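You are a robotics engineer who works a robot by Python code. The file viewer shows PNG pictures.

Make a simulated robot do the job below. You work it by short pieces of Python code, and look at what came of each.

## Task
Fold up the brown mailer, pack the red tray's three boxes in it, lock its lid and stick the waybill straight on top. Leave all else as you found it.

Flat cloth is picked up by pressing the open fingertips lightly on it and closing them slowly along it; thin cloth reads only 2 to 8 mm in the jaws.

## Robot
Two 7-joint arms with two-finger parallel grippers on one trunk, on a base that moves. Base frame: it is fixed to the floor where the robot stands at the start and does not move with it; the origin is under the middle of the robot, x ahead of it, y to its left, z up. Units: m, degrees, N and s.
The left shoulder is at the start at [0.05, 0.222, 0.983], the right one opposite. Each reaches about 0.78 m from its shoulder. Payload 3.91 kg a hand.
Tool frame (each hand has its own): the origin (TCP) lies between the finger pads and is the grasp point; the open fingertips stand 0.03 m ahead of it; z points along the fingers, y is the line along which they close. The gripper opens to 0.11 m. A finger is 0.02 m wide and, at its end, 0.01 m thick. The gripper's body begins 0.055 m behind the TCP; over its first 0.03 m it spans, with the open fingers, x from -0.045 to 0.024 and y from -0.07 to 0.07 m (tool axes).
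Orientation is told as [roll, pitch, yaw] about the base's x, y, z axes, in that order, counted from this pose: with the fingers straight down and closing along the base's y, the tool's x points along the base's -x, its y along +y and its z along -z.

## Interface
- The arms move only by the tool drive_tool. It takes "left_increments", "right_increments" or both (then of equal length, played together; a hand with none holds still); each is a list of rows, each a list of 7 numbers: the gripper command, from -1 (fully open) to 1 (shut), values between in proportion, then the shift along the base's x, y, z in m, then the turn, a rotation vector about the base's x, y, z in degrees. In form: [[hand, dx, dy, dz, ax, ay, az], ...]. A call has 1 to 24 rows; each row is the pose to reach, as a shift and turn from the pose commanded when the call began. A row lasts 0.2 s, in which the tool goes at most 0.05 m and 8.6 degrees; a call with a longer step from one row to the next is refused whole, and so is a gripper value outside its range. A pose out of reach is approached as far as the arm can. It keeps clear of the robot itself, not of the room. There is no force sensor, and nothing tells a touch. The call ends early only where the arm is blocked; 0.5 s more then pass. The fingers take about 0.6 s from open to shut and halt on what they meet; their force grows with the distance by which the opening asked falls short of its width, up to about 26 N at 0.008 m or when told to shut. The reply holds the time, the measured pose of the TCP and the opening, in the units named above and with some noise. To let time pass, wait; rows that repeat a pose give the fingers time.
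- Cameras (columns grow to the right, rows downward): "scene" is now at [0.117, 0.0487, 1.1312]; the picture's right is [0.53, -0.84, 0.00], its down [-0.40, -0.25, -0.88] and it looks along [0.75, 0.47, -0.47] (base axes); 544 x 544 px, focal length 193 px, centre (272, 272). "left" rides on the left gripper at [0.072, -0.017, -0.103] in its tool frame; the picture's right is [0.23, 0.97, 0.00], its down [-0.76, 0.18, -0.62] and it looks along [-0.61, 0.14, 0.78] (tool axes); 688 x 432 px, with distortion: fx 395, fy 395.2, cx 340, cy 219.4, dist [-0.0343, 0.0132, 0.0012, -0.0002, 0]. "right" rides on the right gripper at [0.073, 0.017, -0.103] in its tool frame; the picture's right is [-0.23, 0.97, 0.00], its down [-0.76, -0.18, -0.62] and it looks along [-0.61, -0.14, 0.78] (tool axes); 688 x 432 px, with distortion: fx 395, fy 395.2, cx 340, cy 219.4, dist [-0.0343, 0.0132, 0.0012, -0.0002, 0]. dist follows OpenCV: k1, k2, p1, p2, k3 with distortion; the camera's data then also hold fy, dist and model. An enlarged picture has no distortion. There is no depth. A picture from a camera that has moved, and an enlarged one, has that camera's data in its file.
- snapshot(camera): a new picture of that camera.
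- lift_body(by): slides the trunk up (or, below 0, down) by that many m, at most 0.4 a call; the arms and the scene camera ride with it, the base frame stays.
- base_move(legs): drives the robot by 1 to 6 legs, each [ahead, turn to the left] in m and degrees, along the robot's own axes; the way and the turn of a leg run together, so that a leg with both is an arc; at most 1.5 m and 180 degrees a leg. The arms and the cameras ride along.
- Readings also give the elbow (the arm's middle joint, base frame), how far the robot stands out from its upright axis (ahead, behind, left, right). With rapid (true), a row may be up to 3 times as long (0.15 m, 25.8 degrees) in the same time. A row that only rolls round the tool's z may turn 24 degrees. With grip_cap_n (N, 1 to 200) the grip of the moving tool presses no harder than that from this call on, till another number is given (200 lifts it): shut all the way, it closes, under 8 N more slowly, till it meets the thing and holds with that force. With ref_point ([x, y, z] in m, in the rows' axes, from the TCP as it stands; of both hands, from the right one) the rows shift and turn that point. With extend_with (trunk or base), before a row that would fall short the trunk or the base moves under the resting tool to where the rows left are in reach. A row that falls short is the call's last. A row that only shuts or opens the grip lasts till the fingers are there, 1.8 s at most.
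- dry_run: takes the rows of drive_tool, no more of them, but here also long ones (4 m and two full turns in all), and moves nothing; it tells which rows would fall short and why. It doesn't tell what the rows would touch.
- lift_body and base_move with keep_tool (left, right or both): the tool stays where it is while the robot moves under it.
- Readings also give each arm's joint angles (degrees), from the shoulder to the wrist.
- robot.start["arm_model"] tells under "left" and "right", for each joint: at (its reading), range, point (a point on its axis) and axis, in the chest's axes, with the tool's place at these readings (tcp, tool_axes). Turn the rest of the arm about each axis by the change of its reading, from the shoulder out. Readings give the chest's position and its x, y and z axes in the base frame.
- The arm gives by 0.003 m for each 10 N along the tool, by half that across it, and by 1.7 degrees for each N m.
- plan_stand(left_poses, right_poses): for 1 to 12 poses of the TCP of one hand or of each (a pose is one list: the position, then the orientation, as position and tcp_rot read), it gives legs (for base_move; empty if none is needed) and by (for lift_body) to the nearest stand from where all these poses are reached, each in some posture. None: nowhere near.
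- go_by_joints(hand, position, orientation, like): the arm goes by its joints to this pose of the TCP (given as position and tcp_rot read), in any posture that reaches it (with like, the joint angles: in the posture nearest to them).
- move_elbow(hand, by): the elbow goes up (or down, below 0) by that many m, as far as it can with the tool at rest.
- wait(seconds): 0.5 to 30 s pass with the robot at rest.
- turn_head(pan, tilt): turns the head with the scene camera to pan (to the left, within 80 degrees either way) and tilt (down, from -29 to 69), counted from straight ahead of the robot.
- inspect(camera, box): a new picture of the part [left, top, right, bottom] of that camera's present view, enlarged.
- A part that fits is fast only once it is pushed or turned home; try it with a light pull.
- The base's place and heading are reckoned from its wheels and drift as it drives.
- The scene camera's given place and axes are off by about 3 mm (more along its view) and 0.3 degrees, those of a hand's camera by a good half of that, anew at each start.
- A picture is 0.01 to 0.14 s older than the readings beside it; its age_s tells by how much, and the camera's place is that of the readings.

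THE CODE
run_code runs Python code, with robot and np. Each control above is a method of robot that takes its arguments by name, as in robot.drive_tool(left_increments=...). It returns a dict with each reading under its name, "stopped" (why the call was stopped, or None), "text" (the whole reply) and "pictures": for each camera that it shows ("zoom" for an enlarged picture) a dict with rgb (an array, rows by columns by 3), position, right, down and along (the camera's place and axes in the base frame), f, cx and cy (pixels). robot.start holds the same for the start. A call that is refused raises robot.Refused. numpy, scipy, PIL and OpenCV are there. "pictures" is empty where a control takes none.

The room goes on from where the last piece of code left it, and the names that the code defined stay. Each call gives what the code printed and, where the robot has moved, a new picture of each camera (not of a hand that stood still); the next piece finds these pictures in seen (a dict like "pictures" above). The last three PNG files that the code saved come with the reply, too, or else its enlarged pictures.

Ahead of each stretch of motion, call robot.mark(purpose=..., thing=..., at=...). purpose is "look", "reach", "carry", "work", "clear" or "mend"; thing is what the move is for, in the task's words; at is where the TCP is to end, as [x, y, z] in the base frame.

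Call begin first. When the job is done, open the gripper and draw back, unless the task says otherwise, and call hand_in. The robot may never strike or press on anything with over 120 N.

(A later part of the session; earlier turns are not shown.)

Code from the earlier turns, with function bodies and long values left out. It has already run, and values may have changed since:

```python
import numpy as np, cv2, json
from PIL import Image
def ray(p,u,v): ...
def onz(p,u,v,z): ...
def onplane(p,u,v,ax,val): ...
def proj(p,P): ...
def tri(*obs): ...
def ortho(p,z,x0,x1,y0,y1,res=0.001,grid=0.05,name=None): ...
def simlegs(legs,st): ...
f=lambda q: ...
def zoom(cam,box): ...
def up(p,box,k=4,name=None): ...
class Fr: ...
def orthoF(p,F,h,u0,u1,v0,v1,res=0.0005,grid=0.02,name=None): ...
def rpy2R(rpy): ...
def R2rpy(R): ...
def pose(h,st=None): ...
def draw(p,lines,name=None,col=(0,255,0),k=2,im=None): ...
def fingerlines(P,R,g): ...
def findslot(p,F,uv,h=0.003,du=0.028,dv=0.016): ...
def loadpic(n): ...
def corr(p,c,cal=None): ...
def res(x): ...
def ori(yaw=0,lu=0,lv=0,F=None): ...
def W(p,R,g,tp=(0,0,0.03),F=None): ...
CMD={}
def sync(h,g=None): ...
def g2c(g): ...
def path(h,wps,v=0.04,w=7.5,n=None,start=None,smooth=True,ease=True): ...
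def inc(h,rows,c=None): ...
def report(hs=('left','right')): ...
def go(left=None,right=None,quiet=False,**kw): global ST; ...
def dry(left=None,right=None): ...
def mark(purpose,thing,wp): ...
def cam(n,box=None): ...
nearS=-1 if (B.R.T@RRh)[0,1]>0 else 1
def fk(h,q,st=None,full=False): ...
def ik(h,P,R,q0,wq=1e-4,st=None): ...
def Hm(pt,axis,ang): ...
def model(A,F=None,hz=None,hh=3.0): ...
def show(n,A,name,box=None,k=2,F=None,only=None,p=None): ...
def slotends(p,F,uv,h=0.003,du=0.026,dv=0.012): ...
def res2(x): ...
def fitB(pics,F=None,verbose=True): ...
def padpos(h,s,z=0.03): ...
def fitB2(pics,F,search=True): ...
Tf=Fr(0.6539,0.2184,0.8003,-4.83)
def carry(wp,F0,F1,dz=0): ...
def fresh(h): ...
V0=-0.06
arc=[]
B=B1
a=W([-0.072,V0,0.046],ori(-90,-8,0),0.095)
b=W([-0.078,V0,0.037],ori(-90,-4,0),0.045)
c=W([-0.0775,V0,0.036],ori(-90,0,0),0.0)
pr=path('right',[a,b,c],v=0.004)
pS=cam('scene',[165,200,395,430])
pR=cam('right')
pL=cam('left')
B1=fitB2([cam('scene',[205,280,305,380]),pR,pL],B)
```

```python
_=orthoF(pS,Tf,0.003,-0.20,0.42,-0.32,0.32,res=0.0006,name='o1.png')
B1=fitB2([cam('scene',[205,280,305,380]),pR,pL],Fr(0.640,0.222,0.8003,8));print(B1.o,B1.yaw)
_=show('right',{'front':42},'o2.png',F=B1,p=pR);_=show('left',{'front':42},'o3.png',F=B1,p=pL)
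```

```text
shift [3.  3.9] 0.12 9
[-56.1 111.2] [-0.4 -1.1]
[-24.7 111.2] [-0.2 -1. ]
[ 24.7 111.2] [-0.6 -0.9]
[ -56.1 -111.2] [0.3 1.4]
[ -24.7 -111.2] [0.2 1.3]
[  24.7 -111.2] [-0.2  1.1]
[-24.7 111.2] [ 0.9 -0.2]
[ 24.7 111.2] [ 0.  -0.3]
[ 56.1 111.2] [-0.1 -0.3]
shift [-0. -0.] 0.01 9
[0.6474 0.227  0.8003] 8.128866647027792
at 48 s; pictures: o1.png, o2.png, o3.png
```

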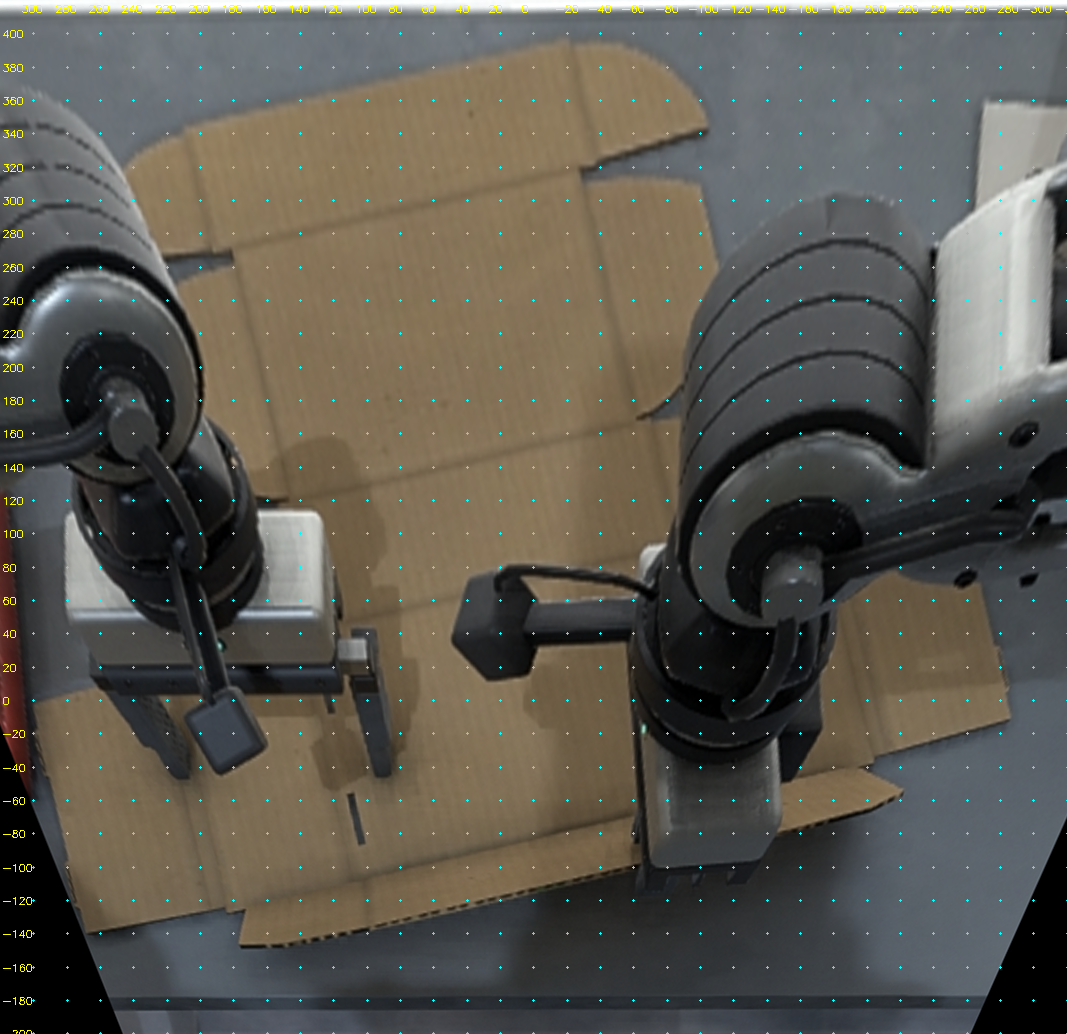

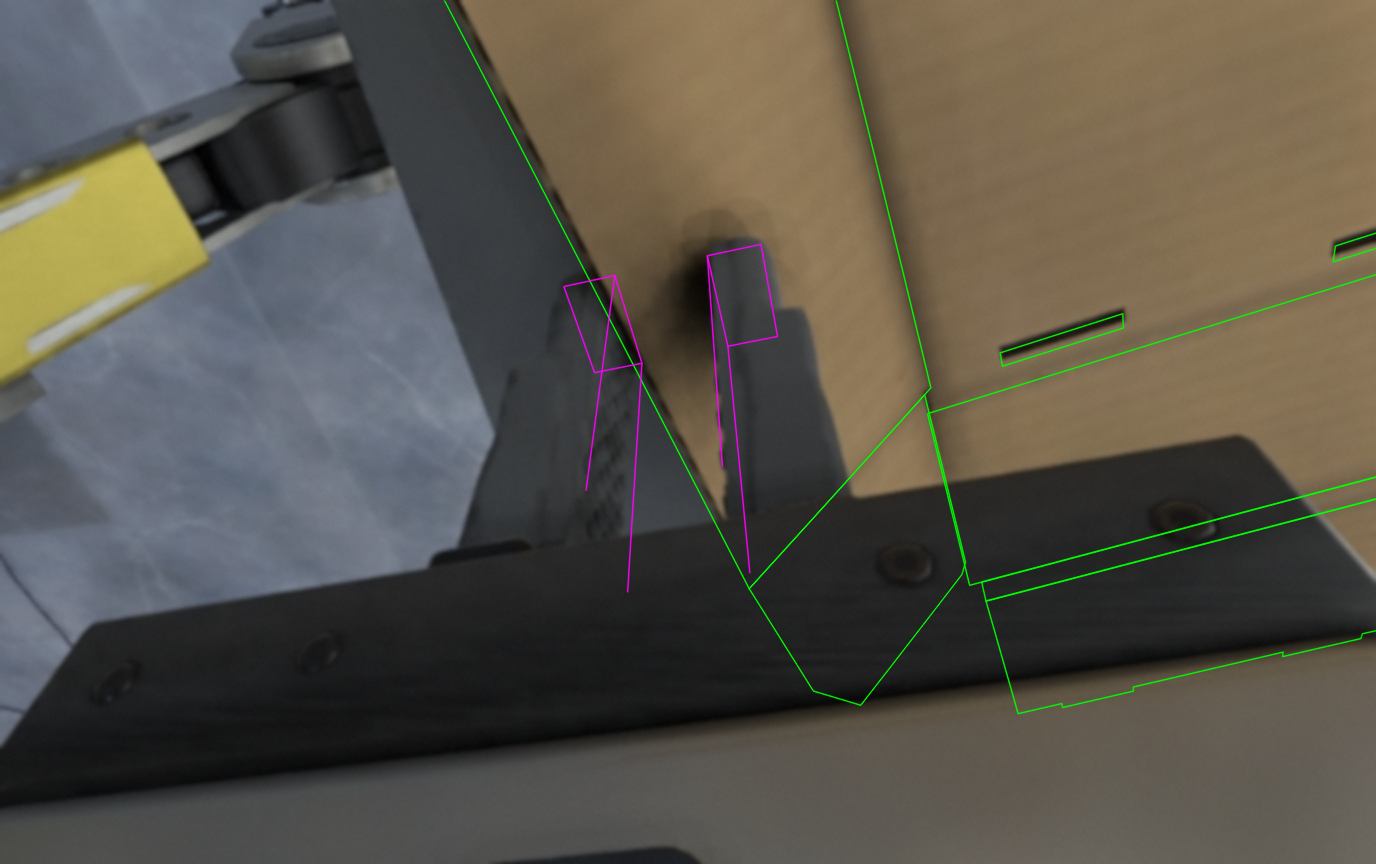

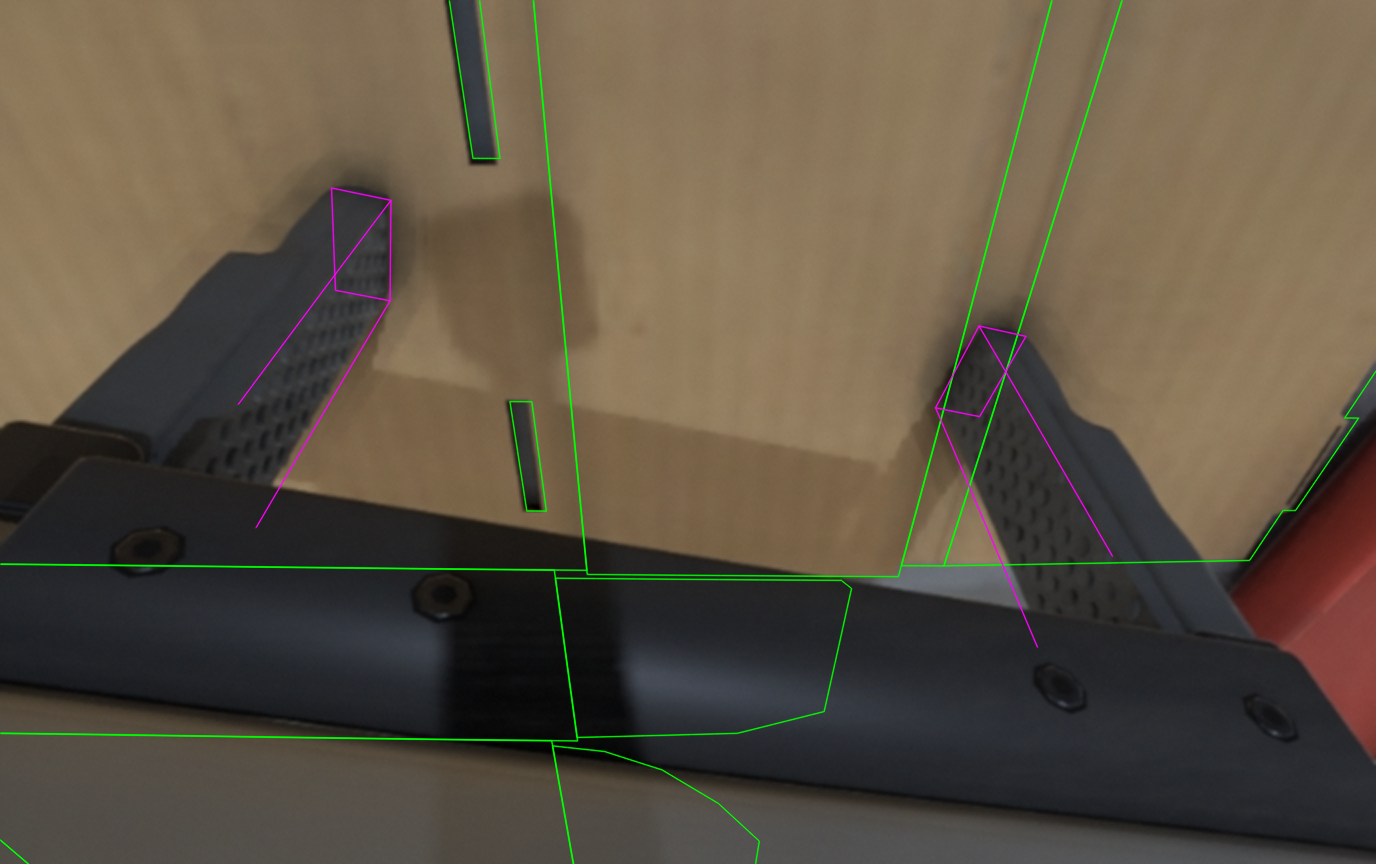

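```python
B=B1
print(padpos('right',nearS,0.018),padpos('right',-nearS))
V0=-0.060
def polar(phi,rt,g,v,hinge=(-0.076,0.0015),F=None):
    """hand along a wall at fold angle phi about the front crease, tips at radius rt"""
    t=np.radians(phi)
    return W([hinge[0]-rt*np.cos(t),v,hinge[1]+rt*np.sin(t)],ori(-90,phi-90,0,F),g,F=F)
E=padpos('right',nearS,0.018)/1000;V0=float(E[1])
rows=[]
for tl,g,zz in((-3,0.03,0.018),(-10,0.04,0.018),(-18,0.04,0.017),(-26,0.04,0.014),(-33,0.04,0.008)):
    rows.append(W(E,ori(-90,tl,0),g,(0,nearS*g/2,zz)))
rows+=[polar(56,0.05,0.04,V0),polar(56,0.04,0.038,V0),polar(57,0.038,0.02,V0),polar(58,0.038,0.0,V0),polar(58,0.038,0.0,V0)]
for w_ in rows: print((B.l(w_[0])*1000).round(1),w_[2])
rows=path('right',rows[:1],n=2)+rows[1:]
_=dry(None,rows+[polar(a,0.038,0,V0) for a in range(65,131,7)])
```

```text
[-132.1  -44.8   52.5] [-114.4  -47.6   40.9]
[-118.1  -44.8   71.3] 0.03
[-115.5  -44.8   73.7] 0.04
[-118.3  -44.8   74.8] 0.04
[-120.3  -44.8   73.9] 0.04
[-119.7  -44.8   70.1] 0.04
[-120.7  -44.8   67.8] 0.04
[-115.1  -44.8   59.5] 0.038
[-113.   -44.8   58.5] 0.02
[-112.   -44.8   59.2] 0.0
[-112.   -44.8   59.2] 0.0
every row is in reach
at 48 s; pictures: scene
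```

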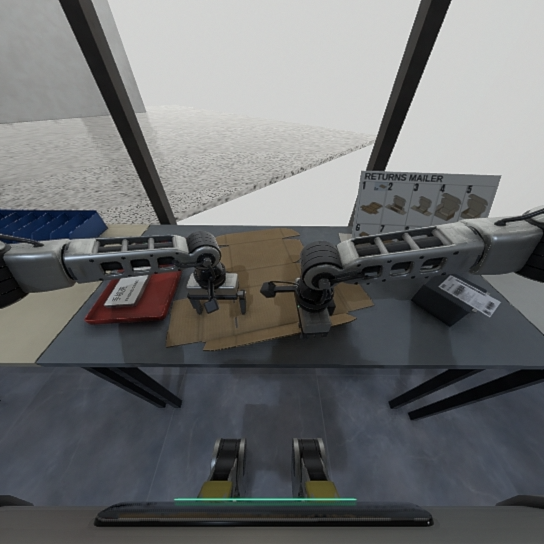

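```python
V0=-0.064
rows=rows[:-5]+[polar(56,0.05,0.04,-0.054),polar(56,0.04,0.038,V0),polar(57,0.038,0.02,V0),polar(58,0.038,0.0,V0),polar(58,0.038,0.0,V0)]
mark('mend','pinch the front wall',rows[-1])
go(right=rows)
pS=cam('scene',[165,200,395,430]);pR=cam('right');pL=cam('left')
B1=fitB2([cam('scene',[205,270,305,370]),pR,pL],B);print(B1.o,B1.yaw)
_=show('right',{'front':58},'o2.png',F=B1,p=pR)
```

```text
left tip(box mm) [  3.5 146.8   3.5] err(box mm) [ 0.6 -0.5  6.5] rot err [-0.1 -0.2  0.1] gap 0.1101 q [76.8, 36.4, -95.6, 100.3, -103.2, 78.8, -114.2]
right tip(box mm) [-95.  -62.4  37.8] err(box mm) [0.5 1.5 3.6] rot err [-0.3 -1.5  0.8] gap 0.0073 q [86.2, 37.2, -116.1, 134.3, -147.6, 74.5, 8.1]
shift [13.9 -0.3] 5.38 5
[  24.7 -111.2] [-1.9 -0.4]
[  56.1 -111.2] [-1.9 -0.5]
[-56.1 111.2] [-0.4  0.2]
[-24.7 111.2] [-0.1  0. ]
[ -56.1 -111.2] [-2.2  3.2]
[ -24.7 -111.2] [-2.8  3. ]
[  24.7 -111.2] [-3.3  2.5]
[  56.1 -111.2] [-3.5  2.3]
[-24.7 111.2] [0.9 0.8]
[ 24.7 111.2] [-0.1  0.3]
shift [-1.3  1.2] -0.66 10
[0.6647 0.2302 0.8003] 12.847600460643205
at 50 s; pictures: scene, right, o2.png
```

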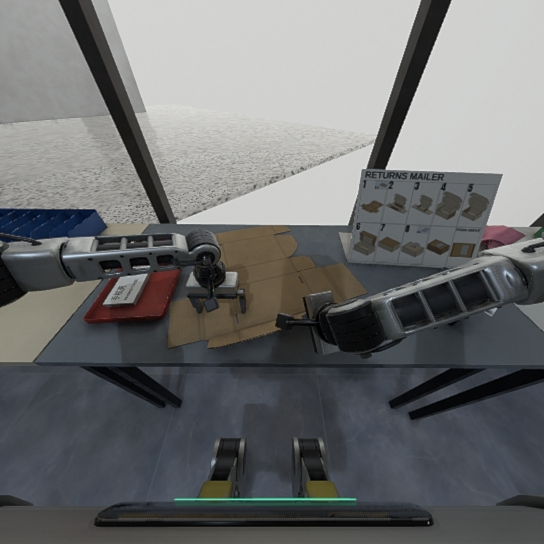

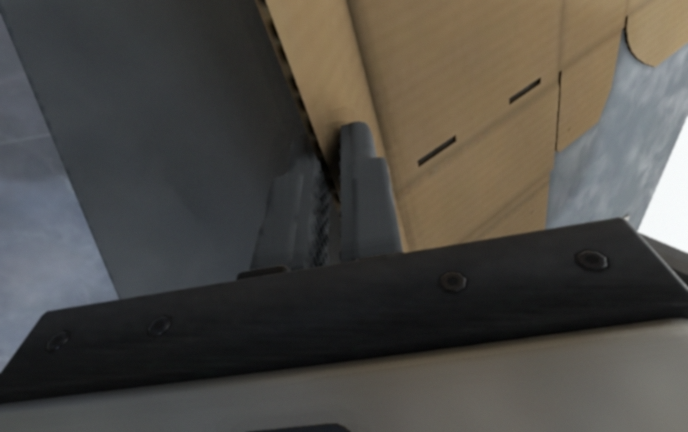

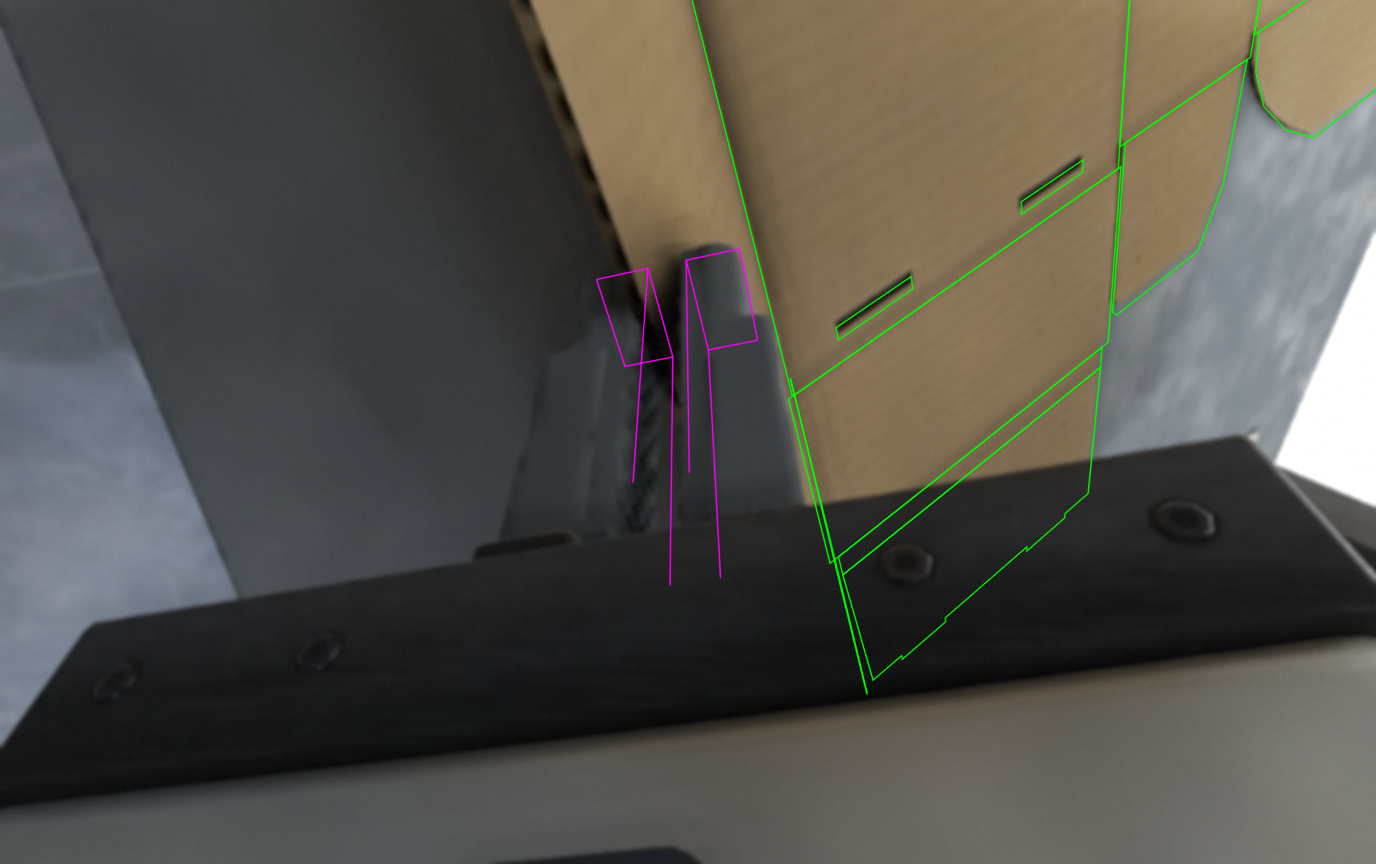

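```python
B=B1
P,R=pose('right');t=B.l(P+R@[0,0,.03]);print(t,padpos('left',1),padpos('left',-1))
d=np.array([-(t[0]+0.076),t[2]-0.0015]);rt=np.linalg.norm(d);ph=np.degrees(np.arctan2(d[1],d[0]));print(rt,ph)
V0=float(t[1])
c=CMD['left'];pl=[(c[0]+[0,0,0.003],c[1],c[2])]
pr=path('right',[polar(52,rt,0,V0),polar(62,rt,0,V0),polar(76,rt,0,V0),polar(90,rt,0,V0)],w=5)
_=dry(pl,pr)
mark('work','fold up the front wall',pr[-1])
go(pl,pr)
pS=cam('scene',[165,200,395,430]);pR=cam('right');pL=cam('left')
B1=fitB2([cam('scene',[205,270,305,370]),pR,pL],B);print(B1.o,B1.yaw)
_=show('right',{'front':90},'o2.png',F=B1,p=pR);_=show('scene',{'front':90},'o1.png',F=B1,p=pS)
```

```text
[-0.1174 -0.0537  0.0378] [ 14.4 199.3   3.4] [-18.4  94.2   3.6]
0.05501797591467111 41.26093807374156
every row is in reach
left tip(box mm) [ -2.4 147.2   3.6] err(box mm) [ 0.2 -0.1  3.6] rot err [-0.  -0.1 -0.1] gap 0.1101 q [76.9, 36.5, -95.5, 100.5, -103.1, 78.9, -114.4]
right tip(box mm) [-74.5 -52.6  56.8] err(box mm) [1.4 1.2 0.3] rot err [-0.1 -0.1  0.1] gap 0.002 q [94.7, 26.4, -107.8, 101.6, -89.0, 73.8, -33.1]
shift [ 1.  -0.8] 1.78 8
[ -56.1 -111.2] [0.2 0.8]
[ -24.7 -111.2] [0.1 0.8]
[  24.7 -111.2] [-0.1  0.8]
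[  56.1 -111.2] [-0.1  0.9]
[-56.1 111.2] [ 0.9 -0.4]
[-24.7 111.2] [ 0.8 -0.4]
[ 24.7 111.2] [-0.6 -0.4]
shift [0.2 0.3] -0.05 7
[0.6659 0.23   0.8003] 13.074424279771982
at 53 s; pictures: scene, right, o2.png, o1.png
```

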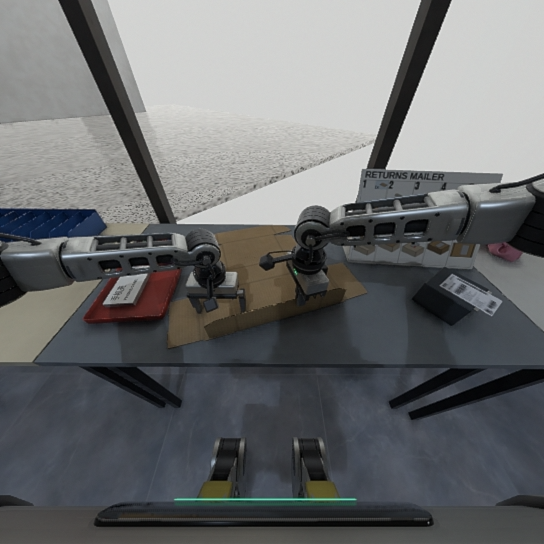

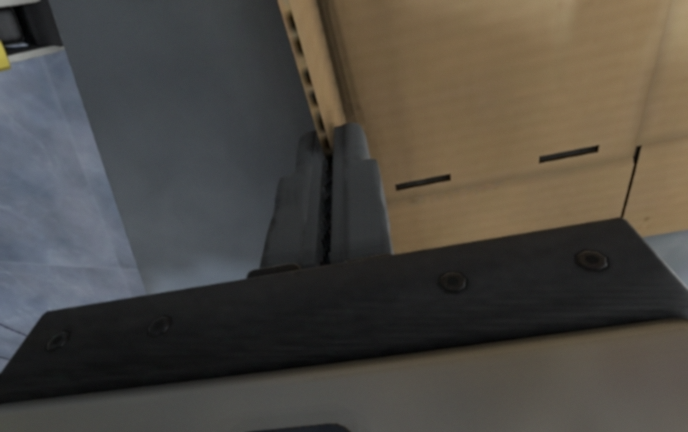

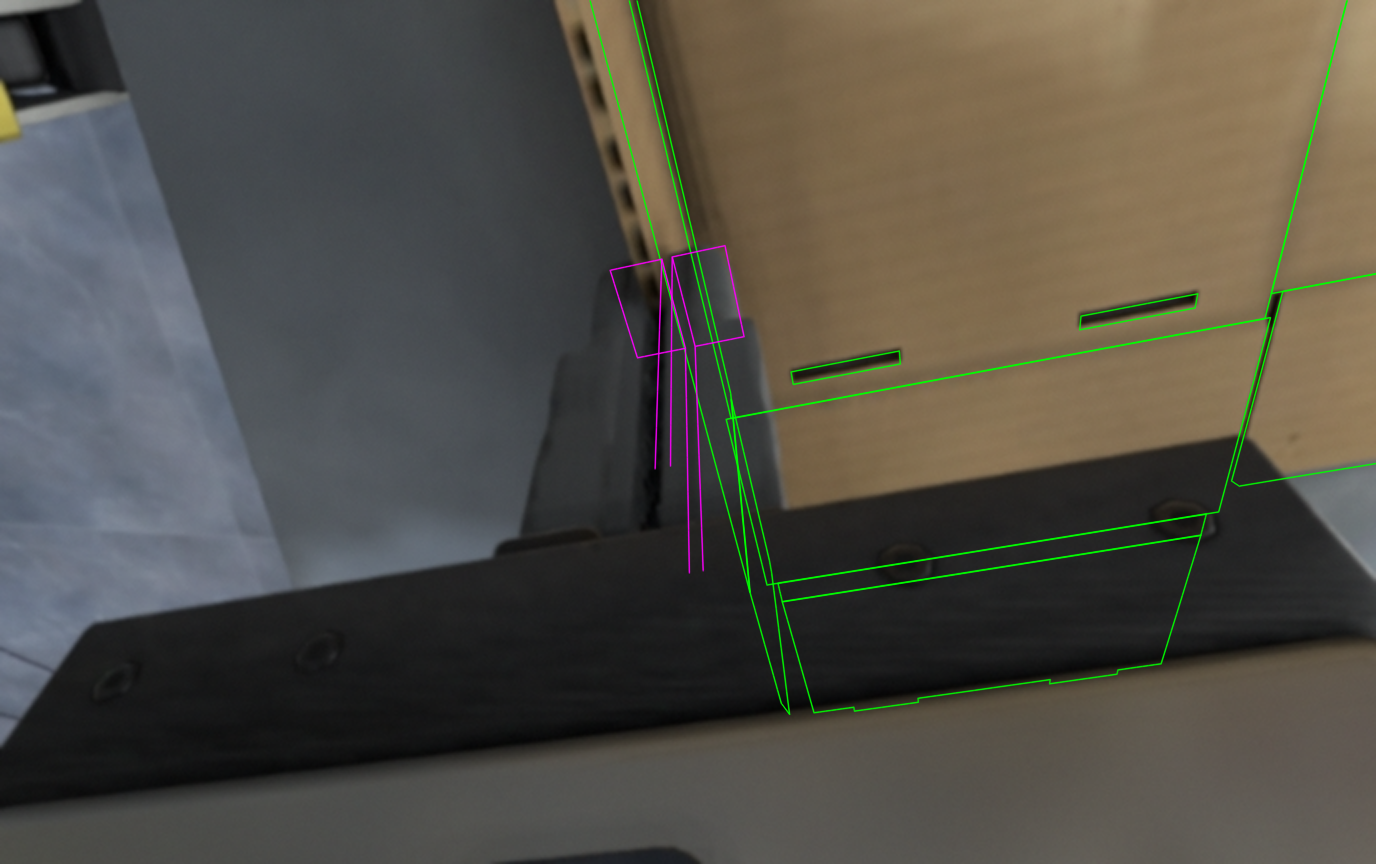

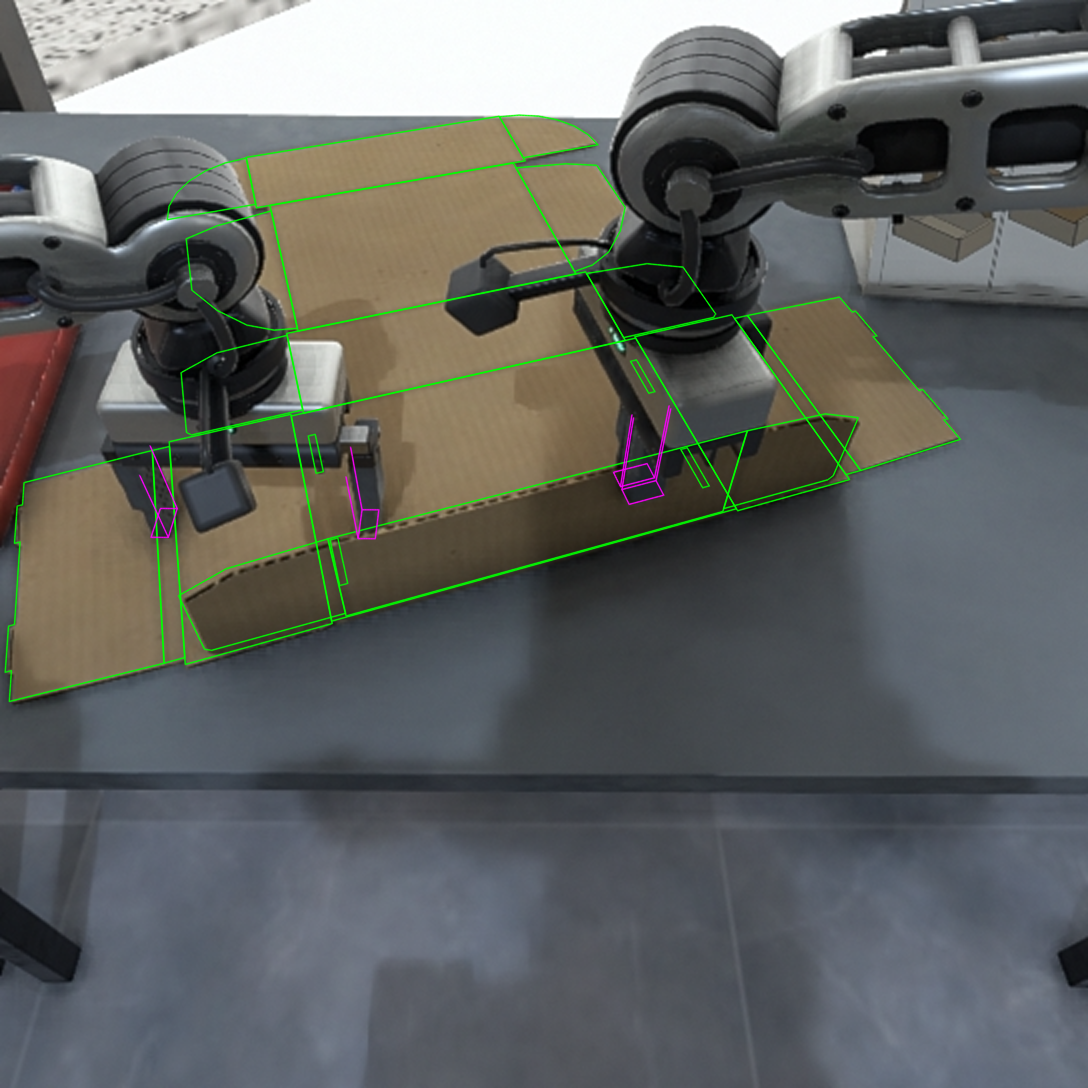

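```python
B=B1
pr=path('right',[polar(104,rt,0,V0),polar(118,rt,0,V0)],w=7)
pr+=path('right',[polar(116,rt,0.02,V0),polar(105,0.048,0.06,V0),polar(90,0.038,0.09,V0)],w=7,start=pr[-1])
mark('work','crease the front wall past upright',pr[-1])
go(right=pr)
pS=cam('scene',[165,200,395,430]);pR=cam('right');pL=cam('left')
_=show('right',{'front':90},'o2.png',p=pR);_=show('scene',{'front':90},'o1.png',p=pS)
```

```text
left tip(box mm) [ -2.9 145.4   3.5] err(box mm) [ 0.3 -2.4  3.5] rot err [ 0.   0.  -0.1] gap 0.1101 q [76.5, 36.3, -95.7, 100.2, -103.3, 78.6, -114.4]
right tip(box mm) [-75.6 -52.7  39. ] err(box mm) [ 0.4  1.1 -0.5] rot err [-0.   0.   0.1] gap 0.0897 q [93.0, 25.8, -109.8, 100.3, -90.5, 71.2, -33.6]
at 55 s; pictures: scene, right, o2.png, o1.png
```

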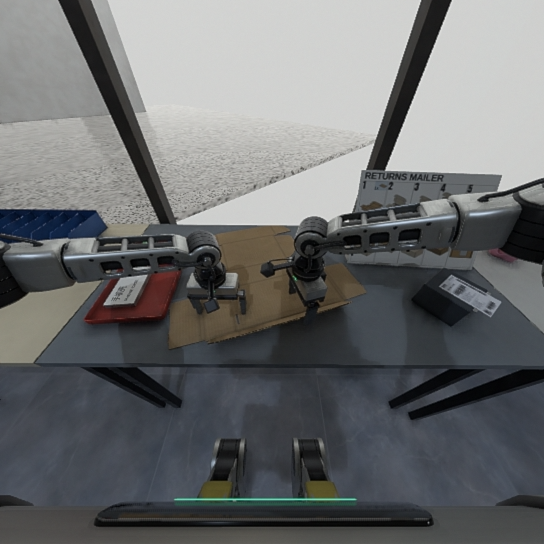

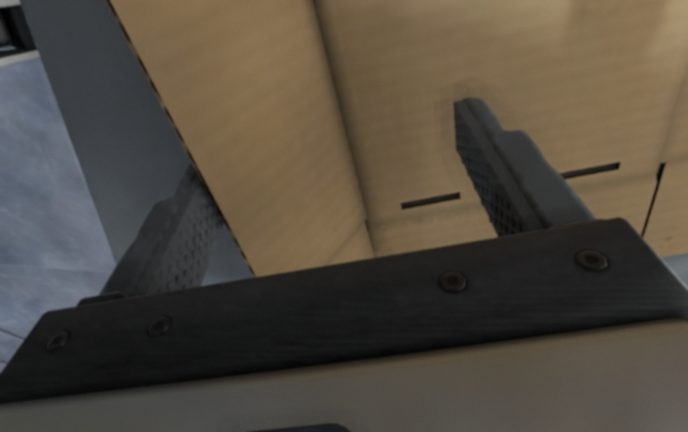

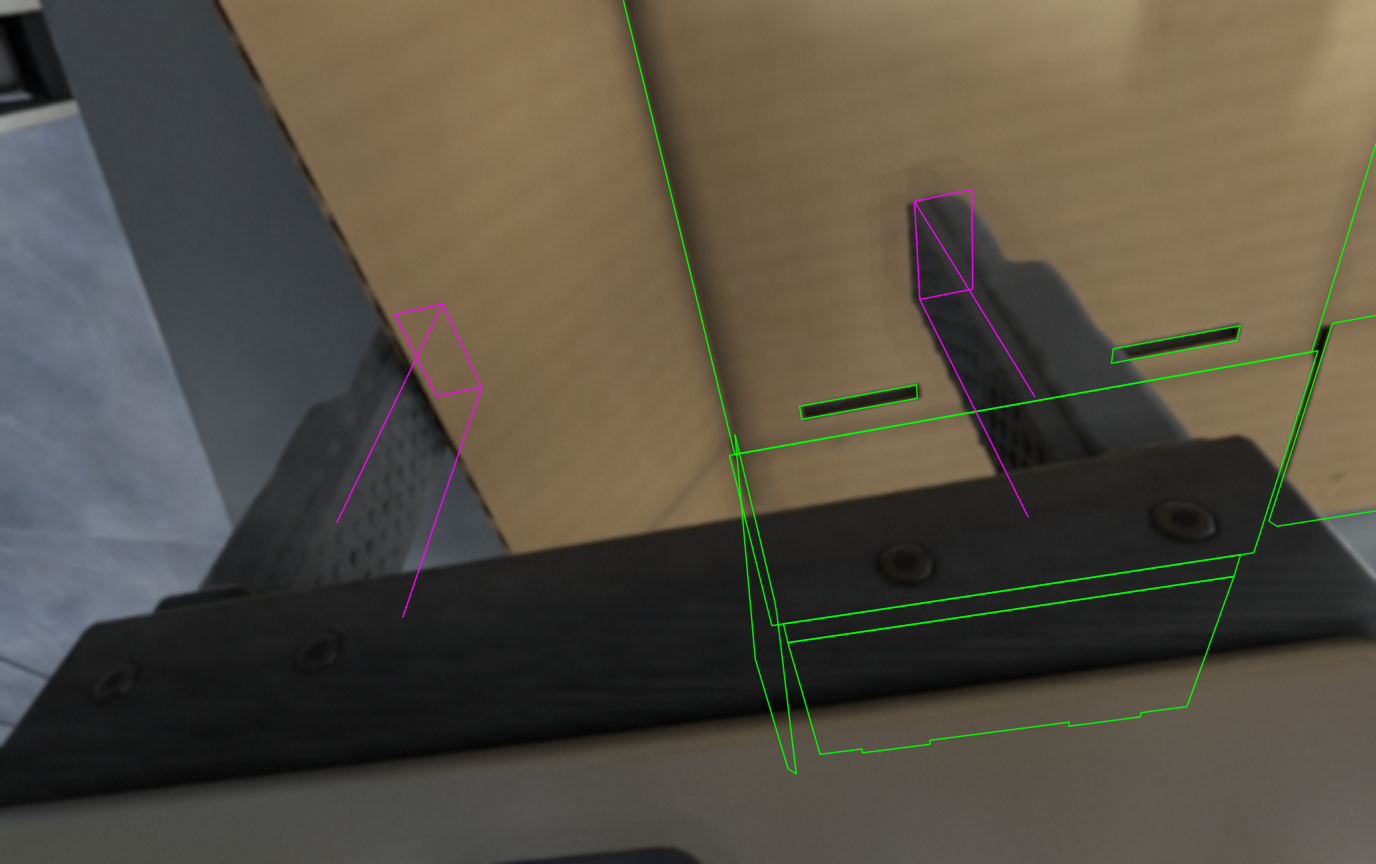

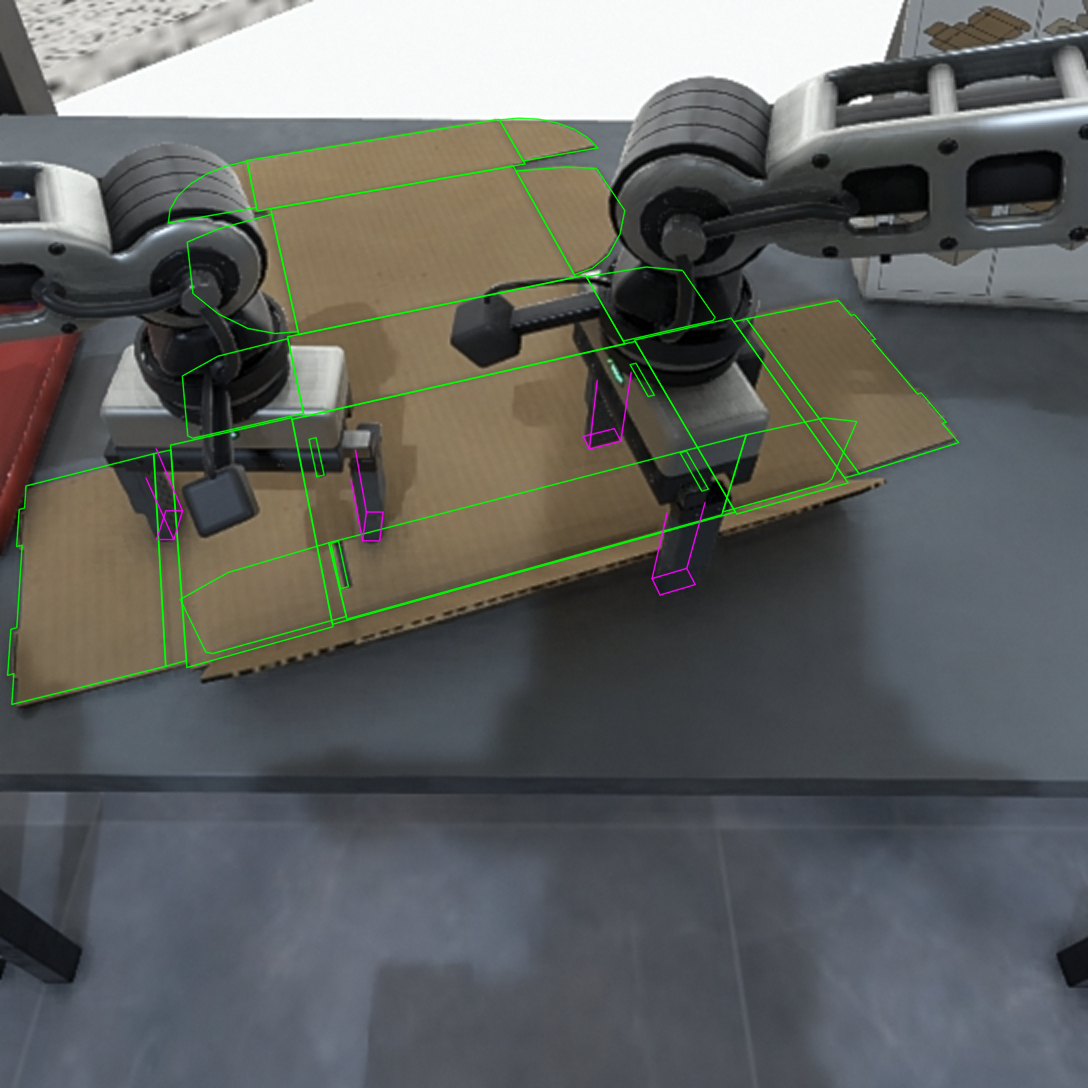

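```python
def drawmulti(p,As,keys,name,k=2,F=None):
    cols=[(255,0,0),(0,255,0),(0,128,255),(255,255,0)];im=None
    for A,c in zip(As,cols):
        M=model(A,F);im=draw(p,[M[kk] for kk in keys],col=c,k=k,im=im)
    Image.fromarray(im).save(name)
pz=cam('right',[120,100,320,280])
drawmulti(pz,[{'front':a} for a in(52,55,58)],['front'],'o1.png',k=1)
pz2=cam('scene',[190,290,280,360])
drawmulti(pz2,[{'front':a} for a in(52,55,58)],['front','feL'],'o2.png')
Image.fromarray(pz['rgb']).save('o3.png')
print(padpos('right',nearS))
```

```text
[-120.4  -52.8   39. ]
at 55 s; pictures: o1.png, o2.png, o3.png
```

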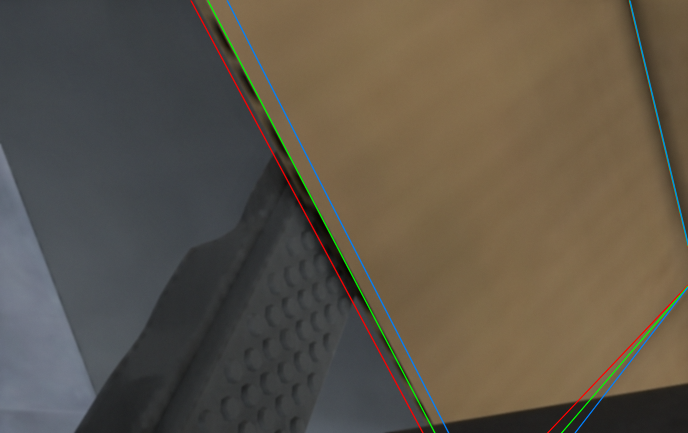

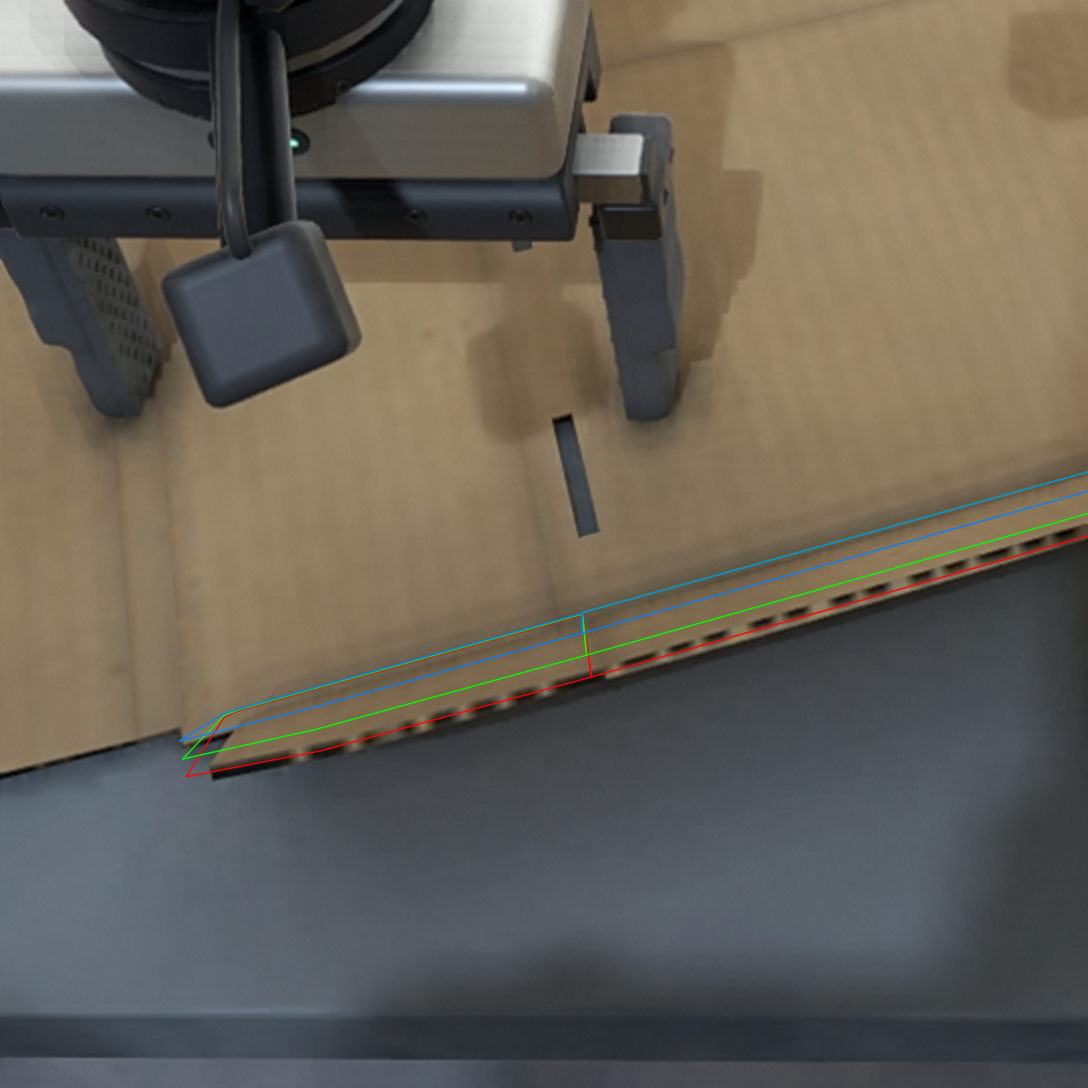

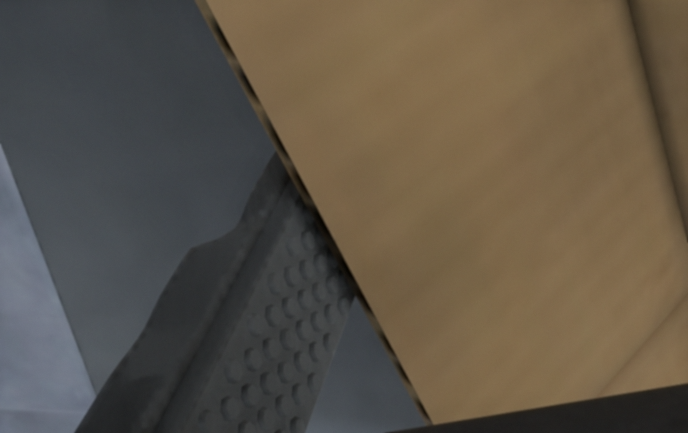

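```python
V0=-0.056
pr=[W([-0.076,V0,0.042],ori(-90,0,0),0.075),W([-0.076,V0,0.048],ori(-90,0,0),0.055),W([-0.076,V0,0.051],ori(-90,0,0),0.035),W([-0.076,V0,0.052],ori(-90,0,0),0.015),W([-0.076,V0,0.052],ori(-90,0,0),0.0),W([-0.076,V0,0.052],ori(-90,0,0),0.0)]
mark('work','pinch the front wall upright',pr[-1])
go(right=pr,quiet=True)
B=fitB([cam('right'),cam('left')],B,False)
Bt=Fr(*Tf.w([-0.068,-0.008,0]),Tf.yaw)
c=CMD['left'];l0=(c[0]+[0,0,0.014],c[1],c[2])
l1=W([0.042,0.152,0.012],ori(0,0,0,Bt),0.11,F=Bt)
ar=carry(CMD['right'],B,Bt,dz=0.001)
pr=[CMD['right']]+path('right',[ar],n=9)
pl=[l0]+path('left',[l1],n=9,start=l0)
for i in (0,3,6,9):
    f=i/9;Fi=Fr(*(B.o*(1-f)+Bt.o*f),B.yaw*(1-f)+Bt.yaw*f);print(Fi.l(pl[i][0]))
_=dry(pl,pr)
```

```text
shift [-0.6 -1.4] 0.31 7
[-0.0018  0.1492  0.044 ]
[0.0126 0.1454 0.0433]
[0.0275 0.1463 0.0427]
[0.042 0.152 0.042]
every row is in reach
at 57 s; pictures: scene, right
```

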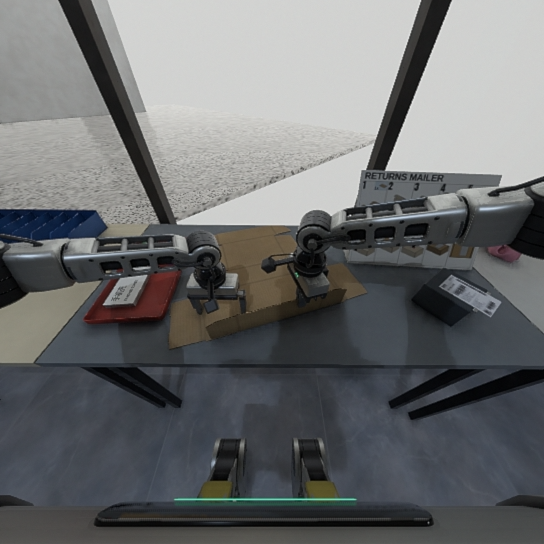

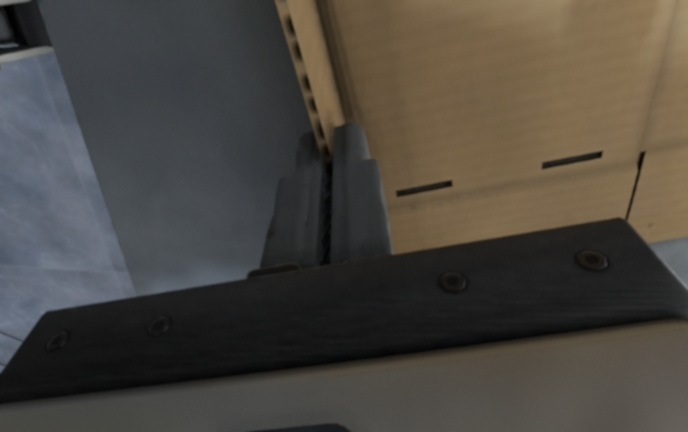

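```python
mark('carry','brown mailer (square it to the table)',ar)
go(pl,pr,quiet=True)
B=fitB2([cam('scene',[215,285,335,405]),cam('right'),cam('left')],Bt);print(B.o,B.yaw);report()
_=show('scene',{'front':90},'o1.png',box=[150,200,400,450])
```

```text
shift [-0.5 -1.7] -0.62 9
[-24.7 111.2] [ 0.5 -0.6]
[ 24.7 111.2] [ 0.1 -0.1]
[ 56.1 111.2] [-0.   0.1]
[ -56.1 -111.2] [ 0.1 -0.3]
[ -24.7 -111.2] [ 0. -0.]
[  24.7 -111.2] [-0.2  0.6]
[  56.1 -111.2] [-0.3  0.8]
[ 24.7 111.2] [-0.1 -0.3]
[ 56.1 111.2] [-0.2 -0.1]
shift [ 0. -0.] 0.0 9
[0.5848 0.2145 0.8003] -5.4511988122747415
left tip(box mm) [ 39.8 153.8  12.2] err(box mm) [-1.  -0.4  0.2] rot err [-0.   0.1  0.1] gap 0.1101 q [77.6, 34.4, -94.8, 97.5, -101.8, 79.9, -115.6]
right tip(box mm) [-75.3 -51.   52.9] err(box mm) [-0.7  2.2 -0.1] rot err [ 0.2 -0.1  0.1] gap 0.0021 q [96.1, 29.3, -111.1, 123.1, -95.7, 71.7, 4.3]
at 59 s; pictures: scene, right, left, o1.png
```

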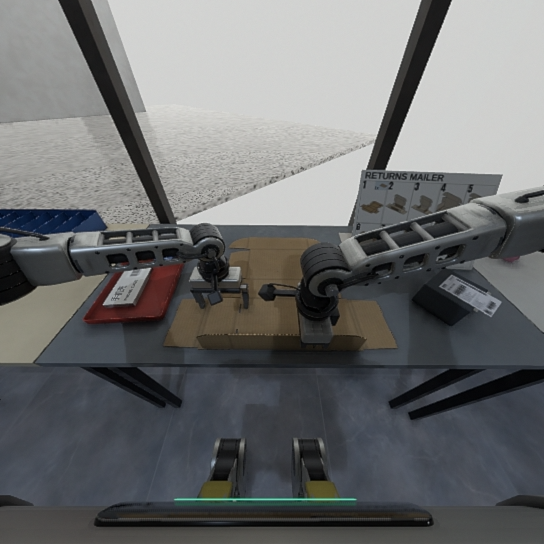

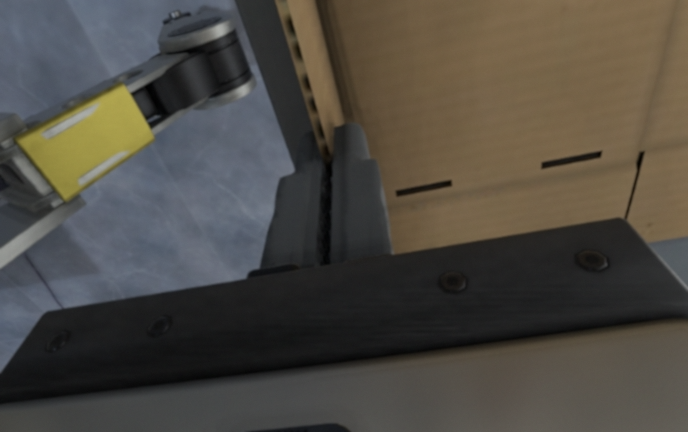

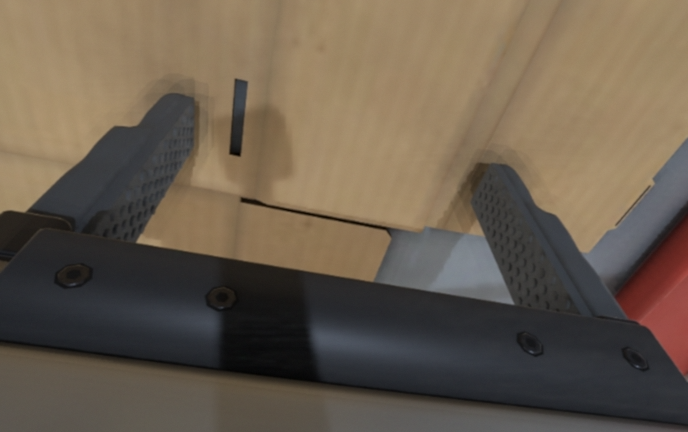

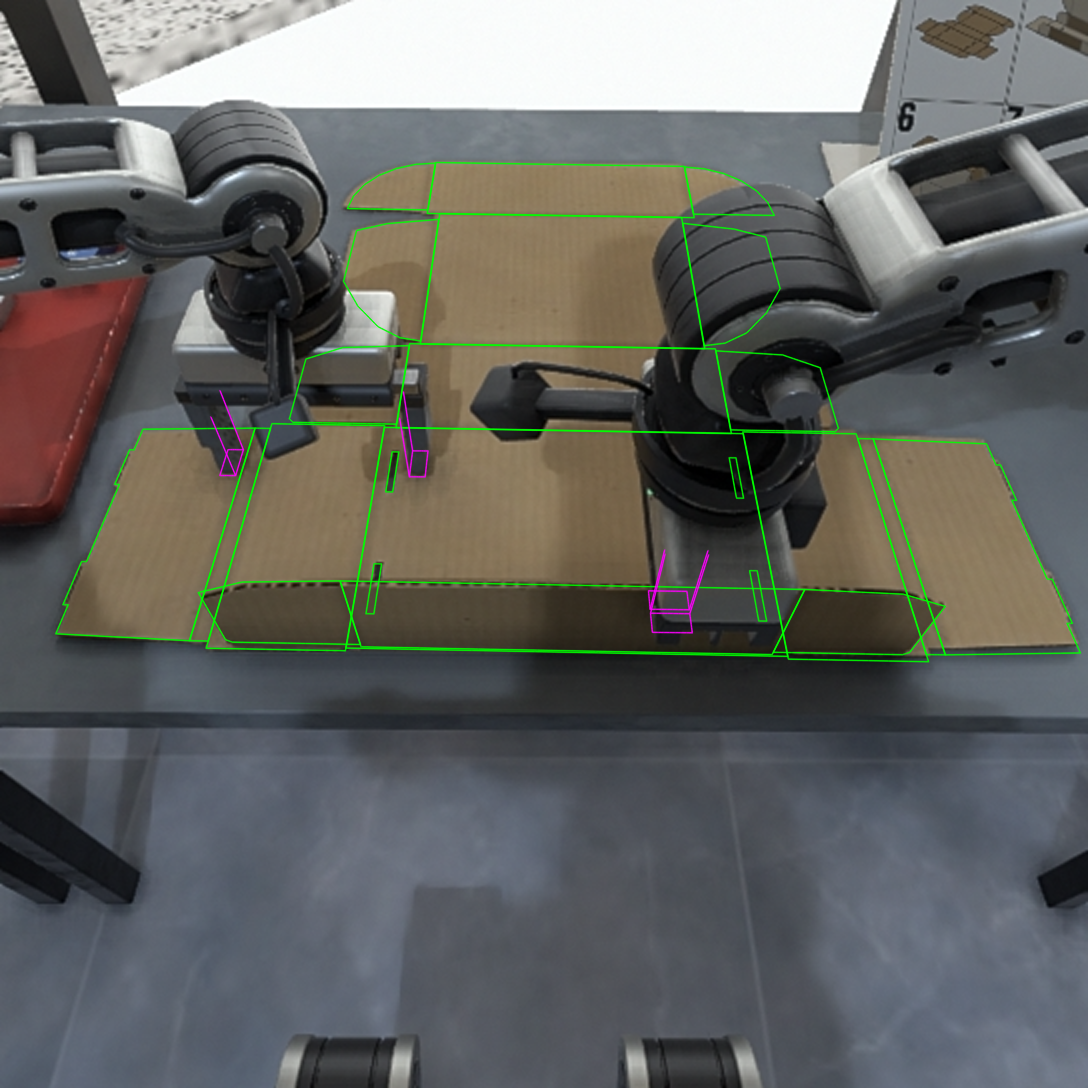

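```python
V0=-0.0532;rt=0.051
pl=path('left',[W([0.041,0.154,-0.005],ori(0,0,0),0.11)],n=2)
pr=[CMD['right']]*2+path('right',[polar(105,rt,0,V0),polar(124,rt,0,V0)],w=7)
def fpush(th,r,tilt,g,v):
    t=np.radians(th)
    return W([-0.076-r*np.cos(t)-0.0015*np.sin(t),v,0.0015+r*np.sin(t)-0.0015*np.cos(t)],ori(-90,tilt,0),g,(0,nearS*g/2,0.03))
pr+=[fpush(125,0.052,30,0.02,V0),fpush(127,0.053,23,0.045,V0),fpush(131,0.053,15,0.07,V0),fpush(136,0.053,7,0.08,V0),fpush(143,0.052,0,0.08,V0),fpush(150,0.051,0,0.08,V0)]
_=dry(pl,pr)
mark('work','crease the front wall flat',pr[-1])
go(pl,pr)
_=show('scene',{'front':150},'o1.png',box=[150,200,400,450]);_=show('right',{'front':150},'o2.png')
```

```text
every row is in reach
left tip(box mm) [ 41.2 153.6   2. ] err(box mm) [ 0.1 -0.4  7. ] rot err [ 0.  -0.3  0.3] gap 0.1101 q [76.6, 33.9, -95.2, 96.6, -102.9, 78.7, -116.3]
right tip(box mm) [  4.3 -49.9  34.4] err(box mm) [-2.7  3.2  6.1] rot err [0.3 0.9 0.3] gap 0.0814 q [93.5, 26.2, -111.6, 103.7, -90.5, 69.7, -12.5]
at 63 s; pictures: scene, right, left, o1.png, o2.png
```

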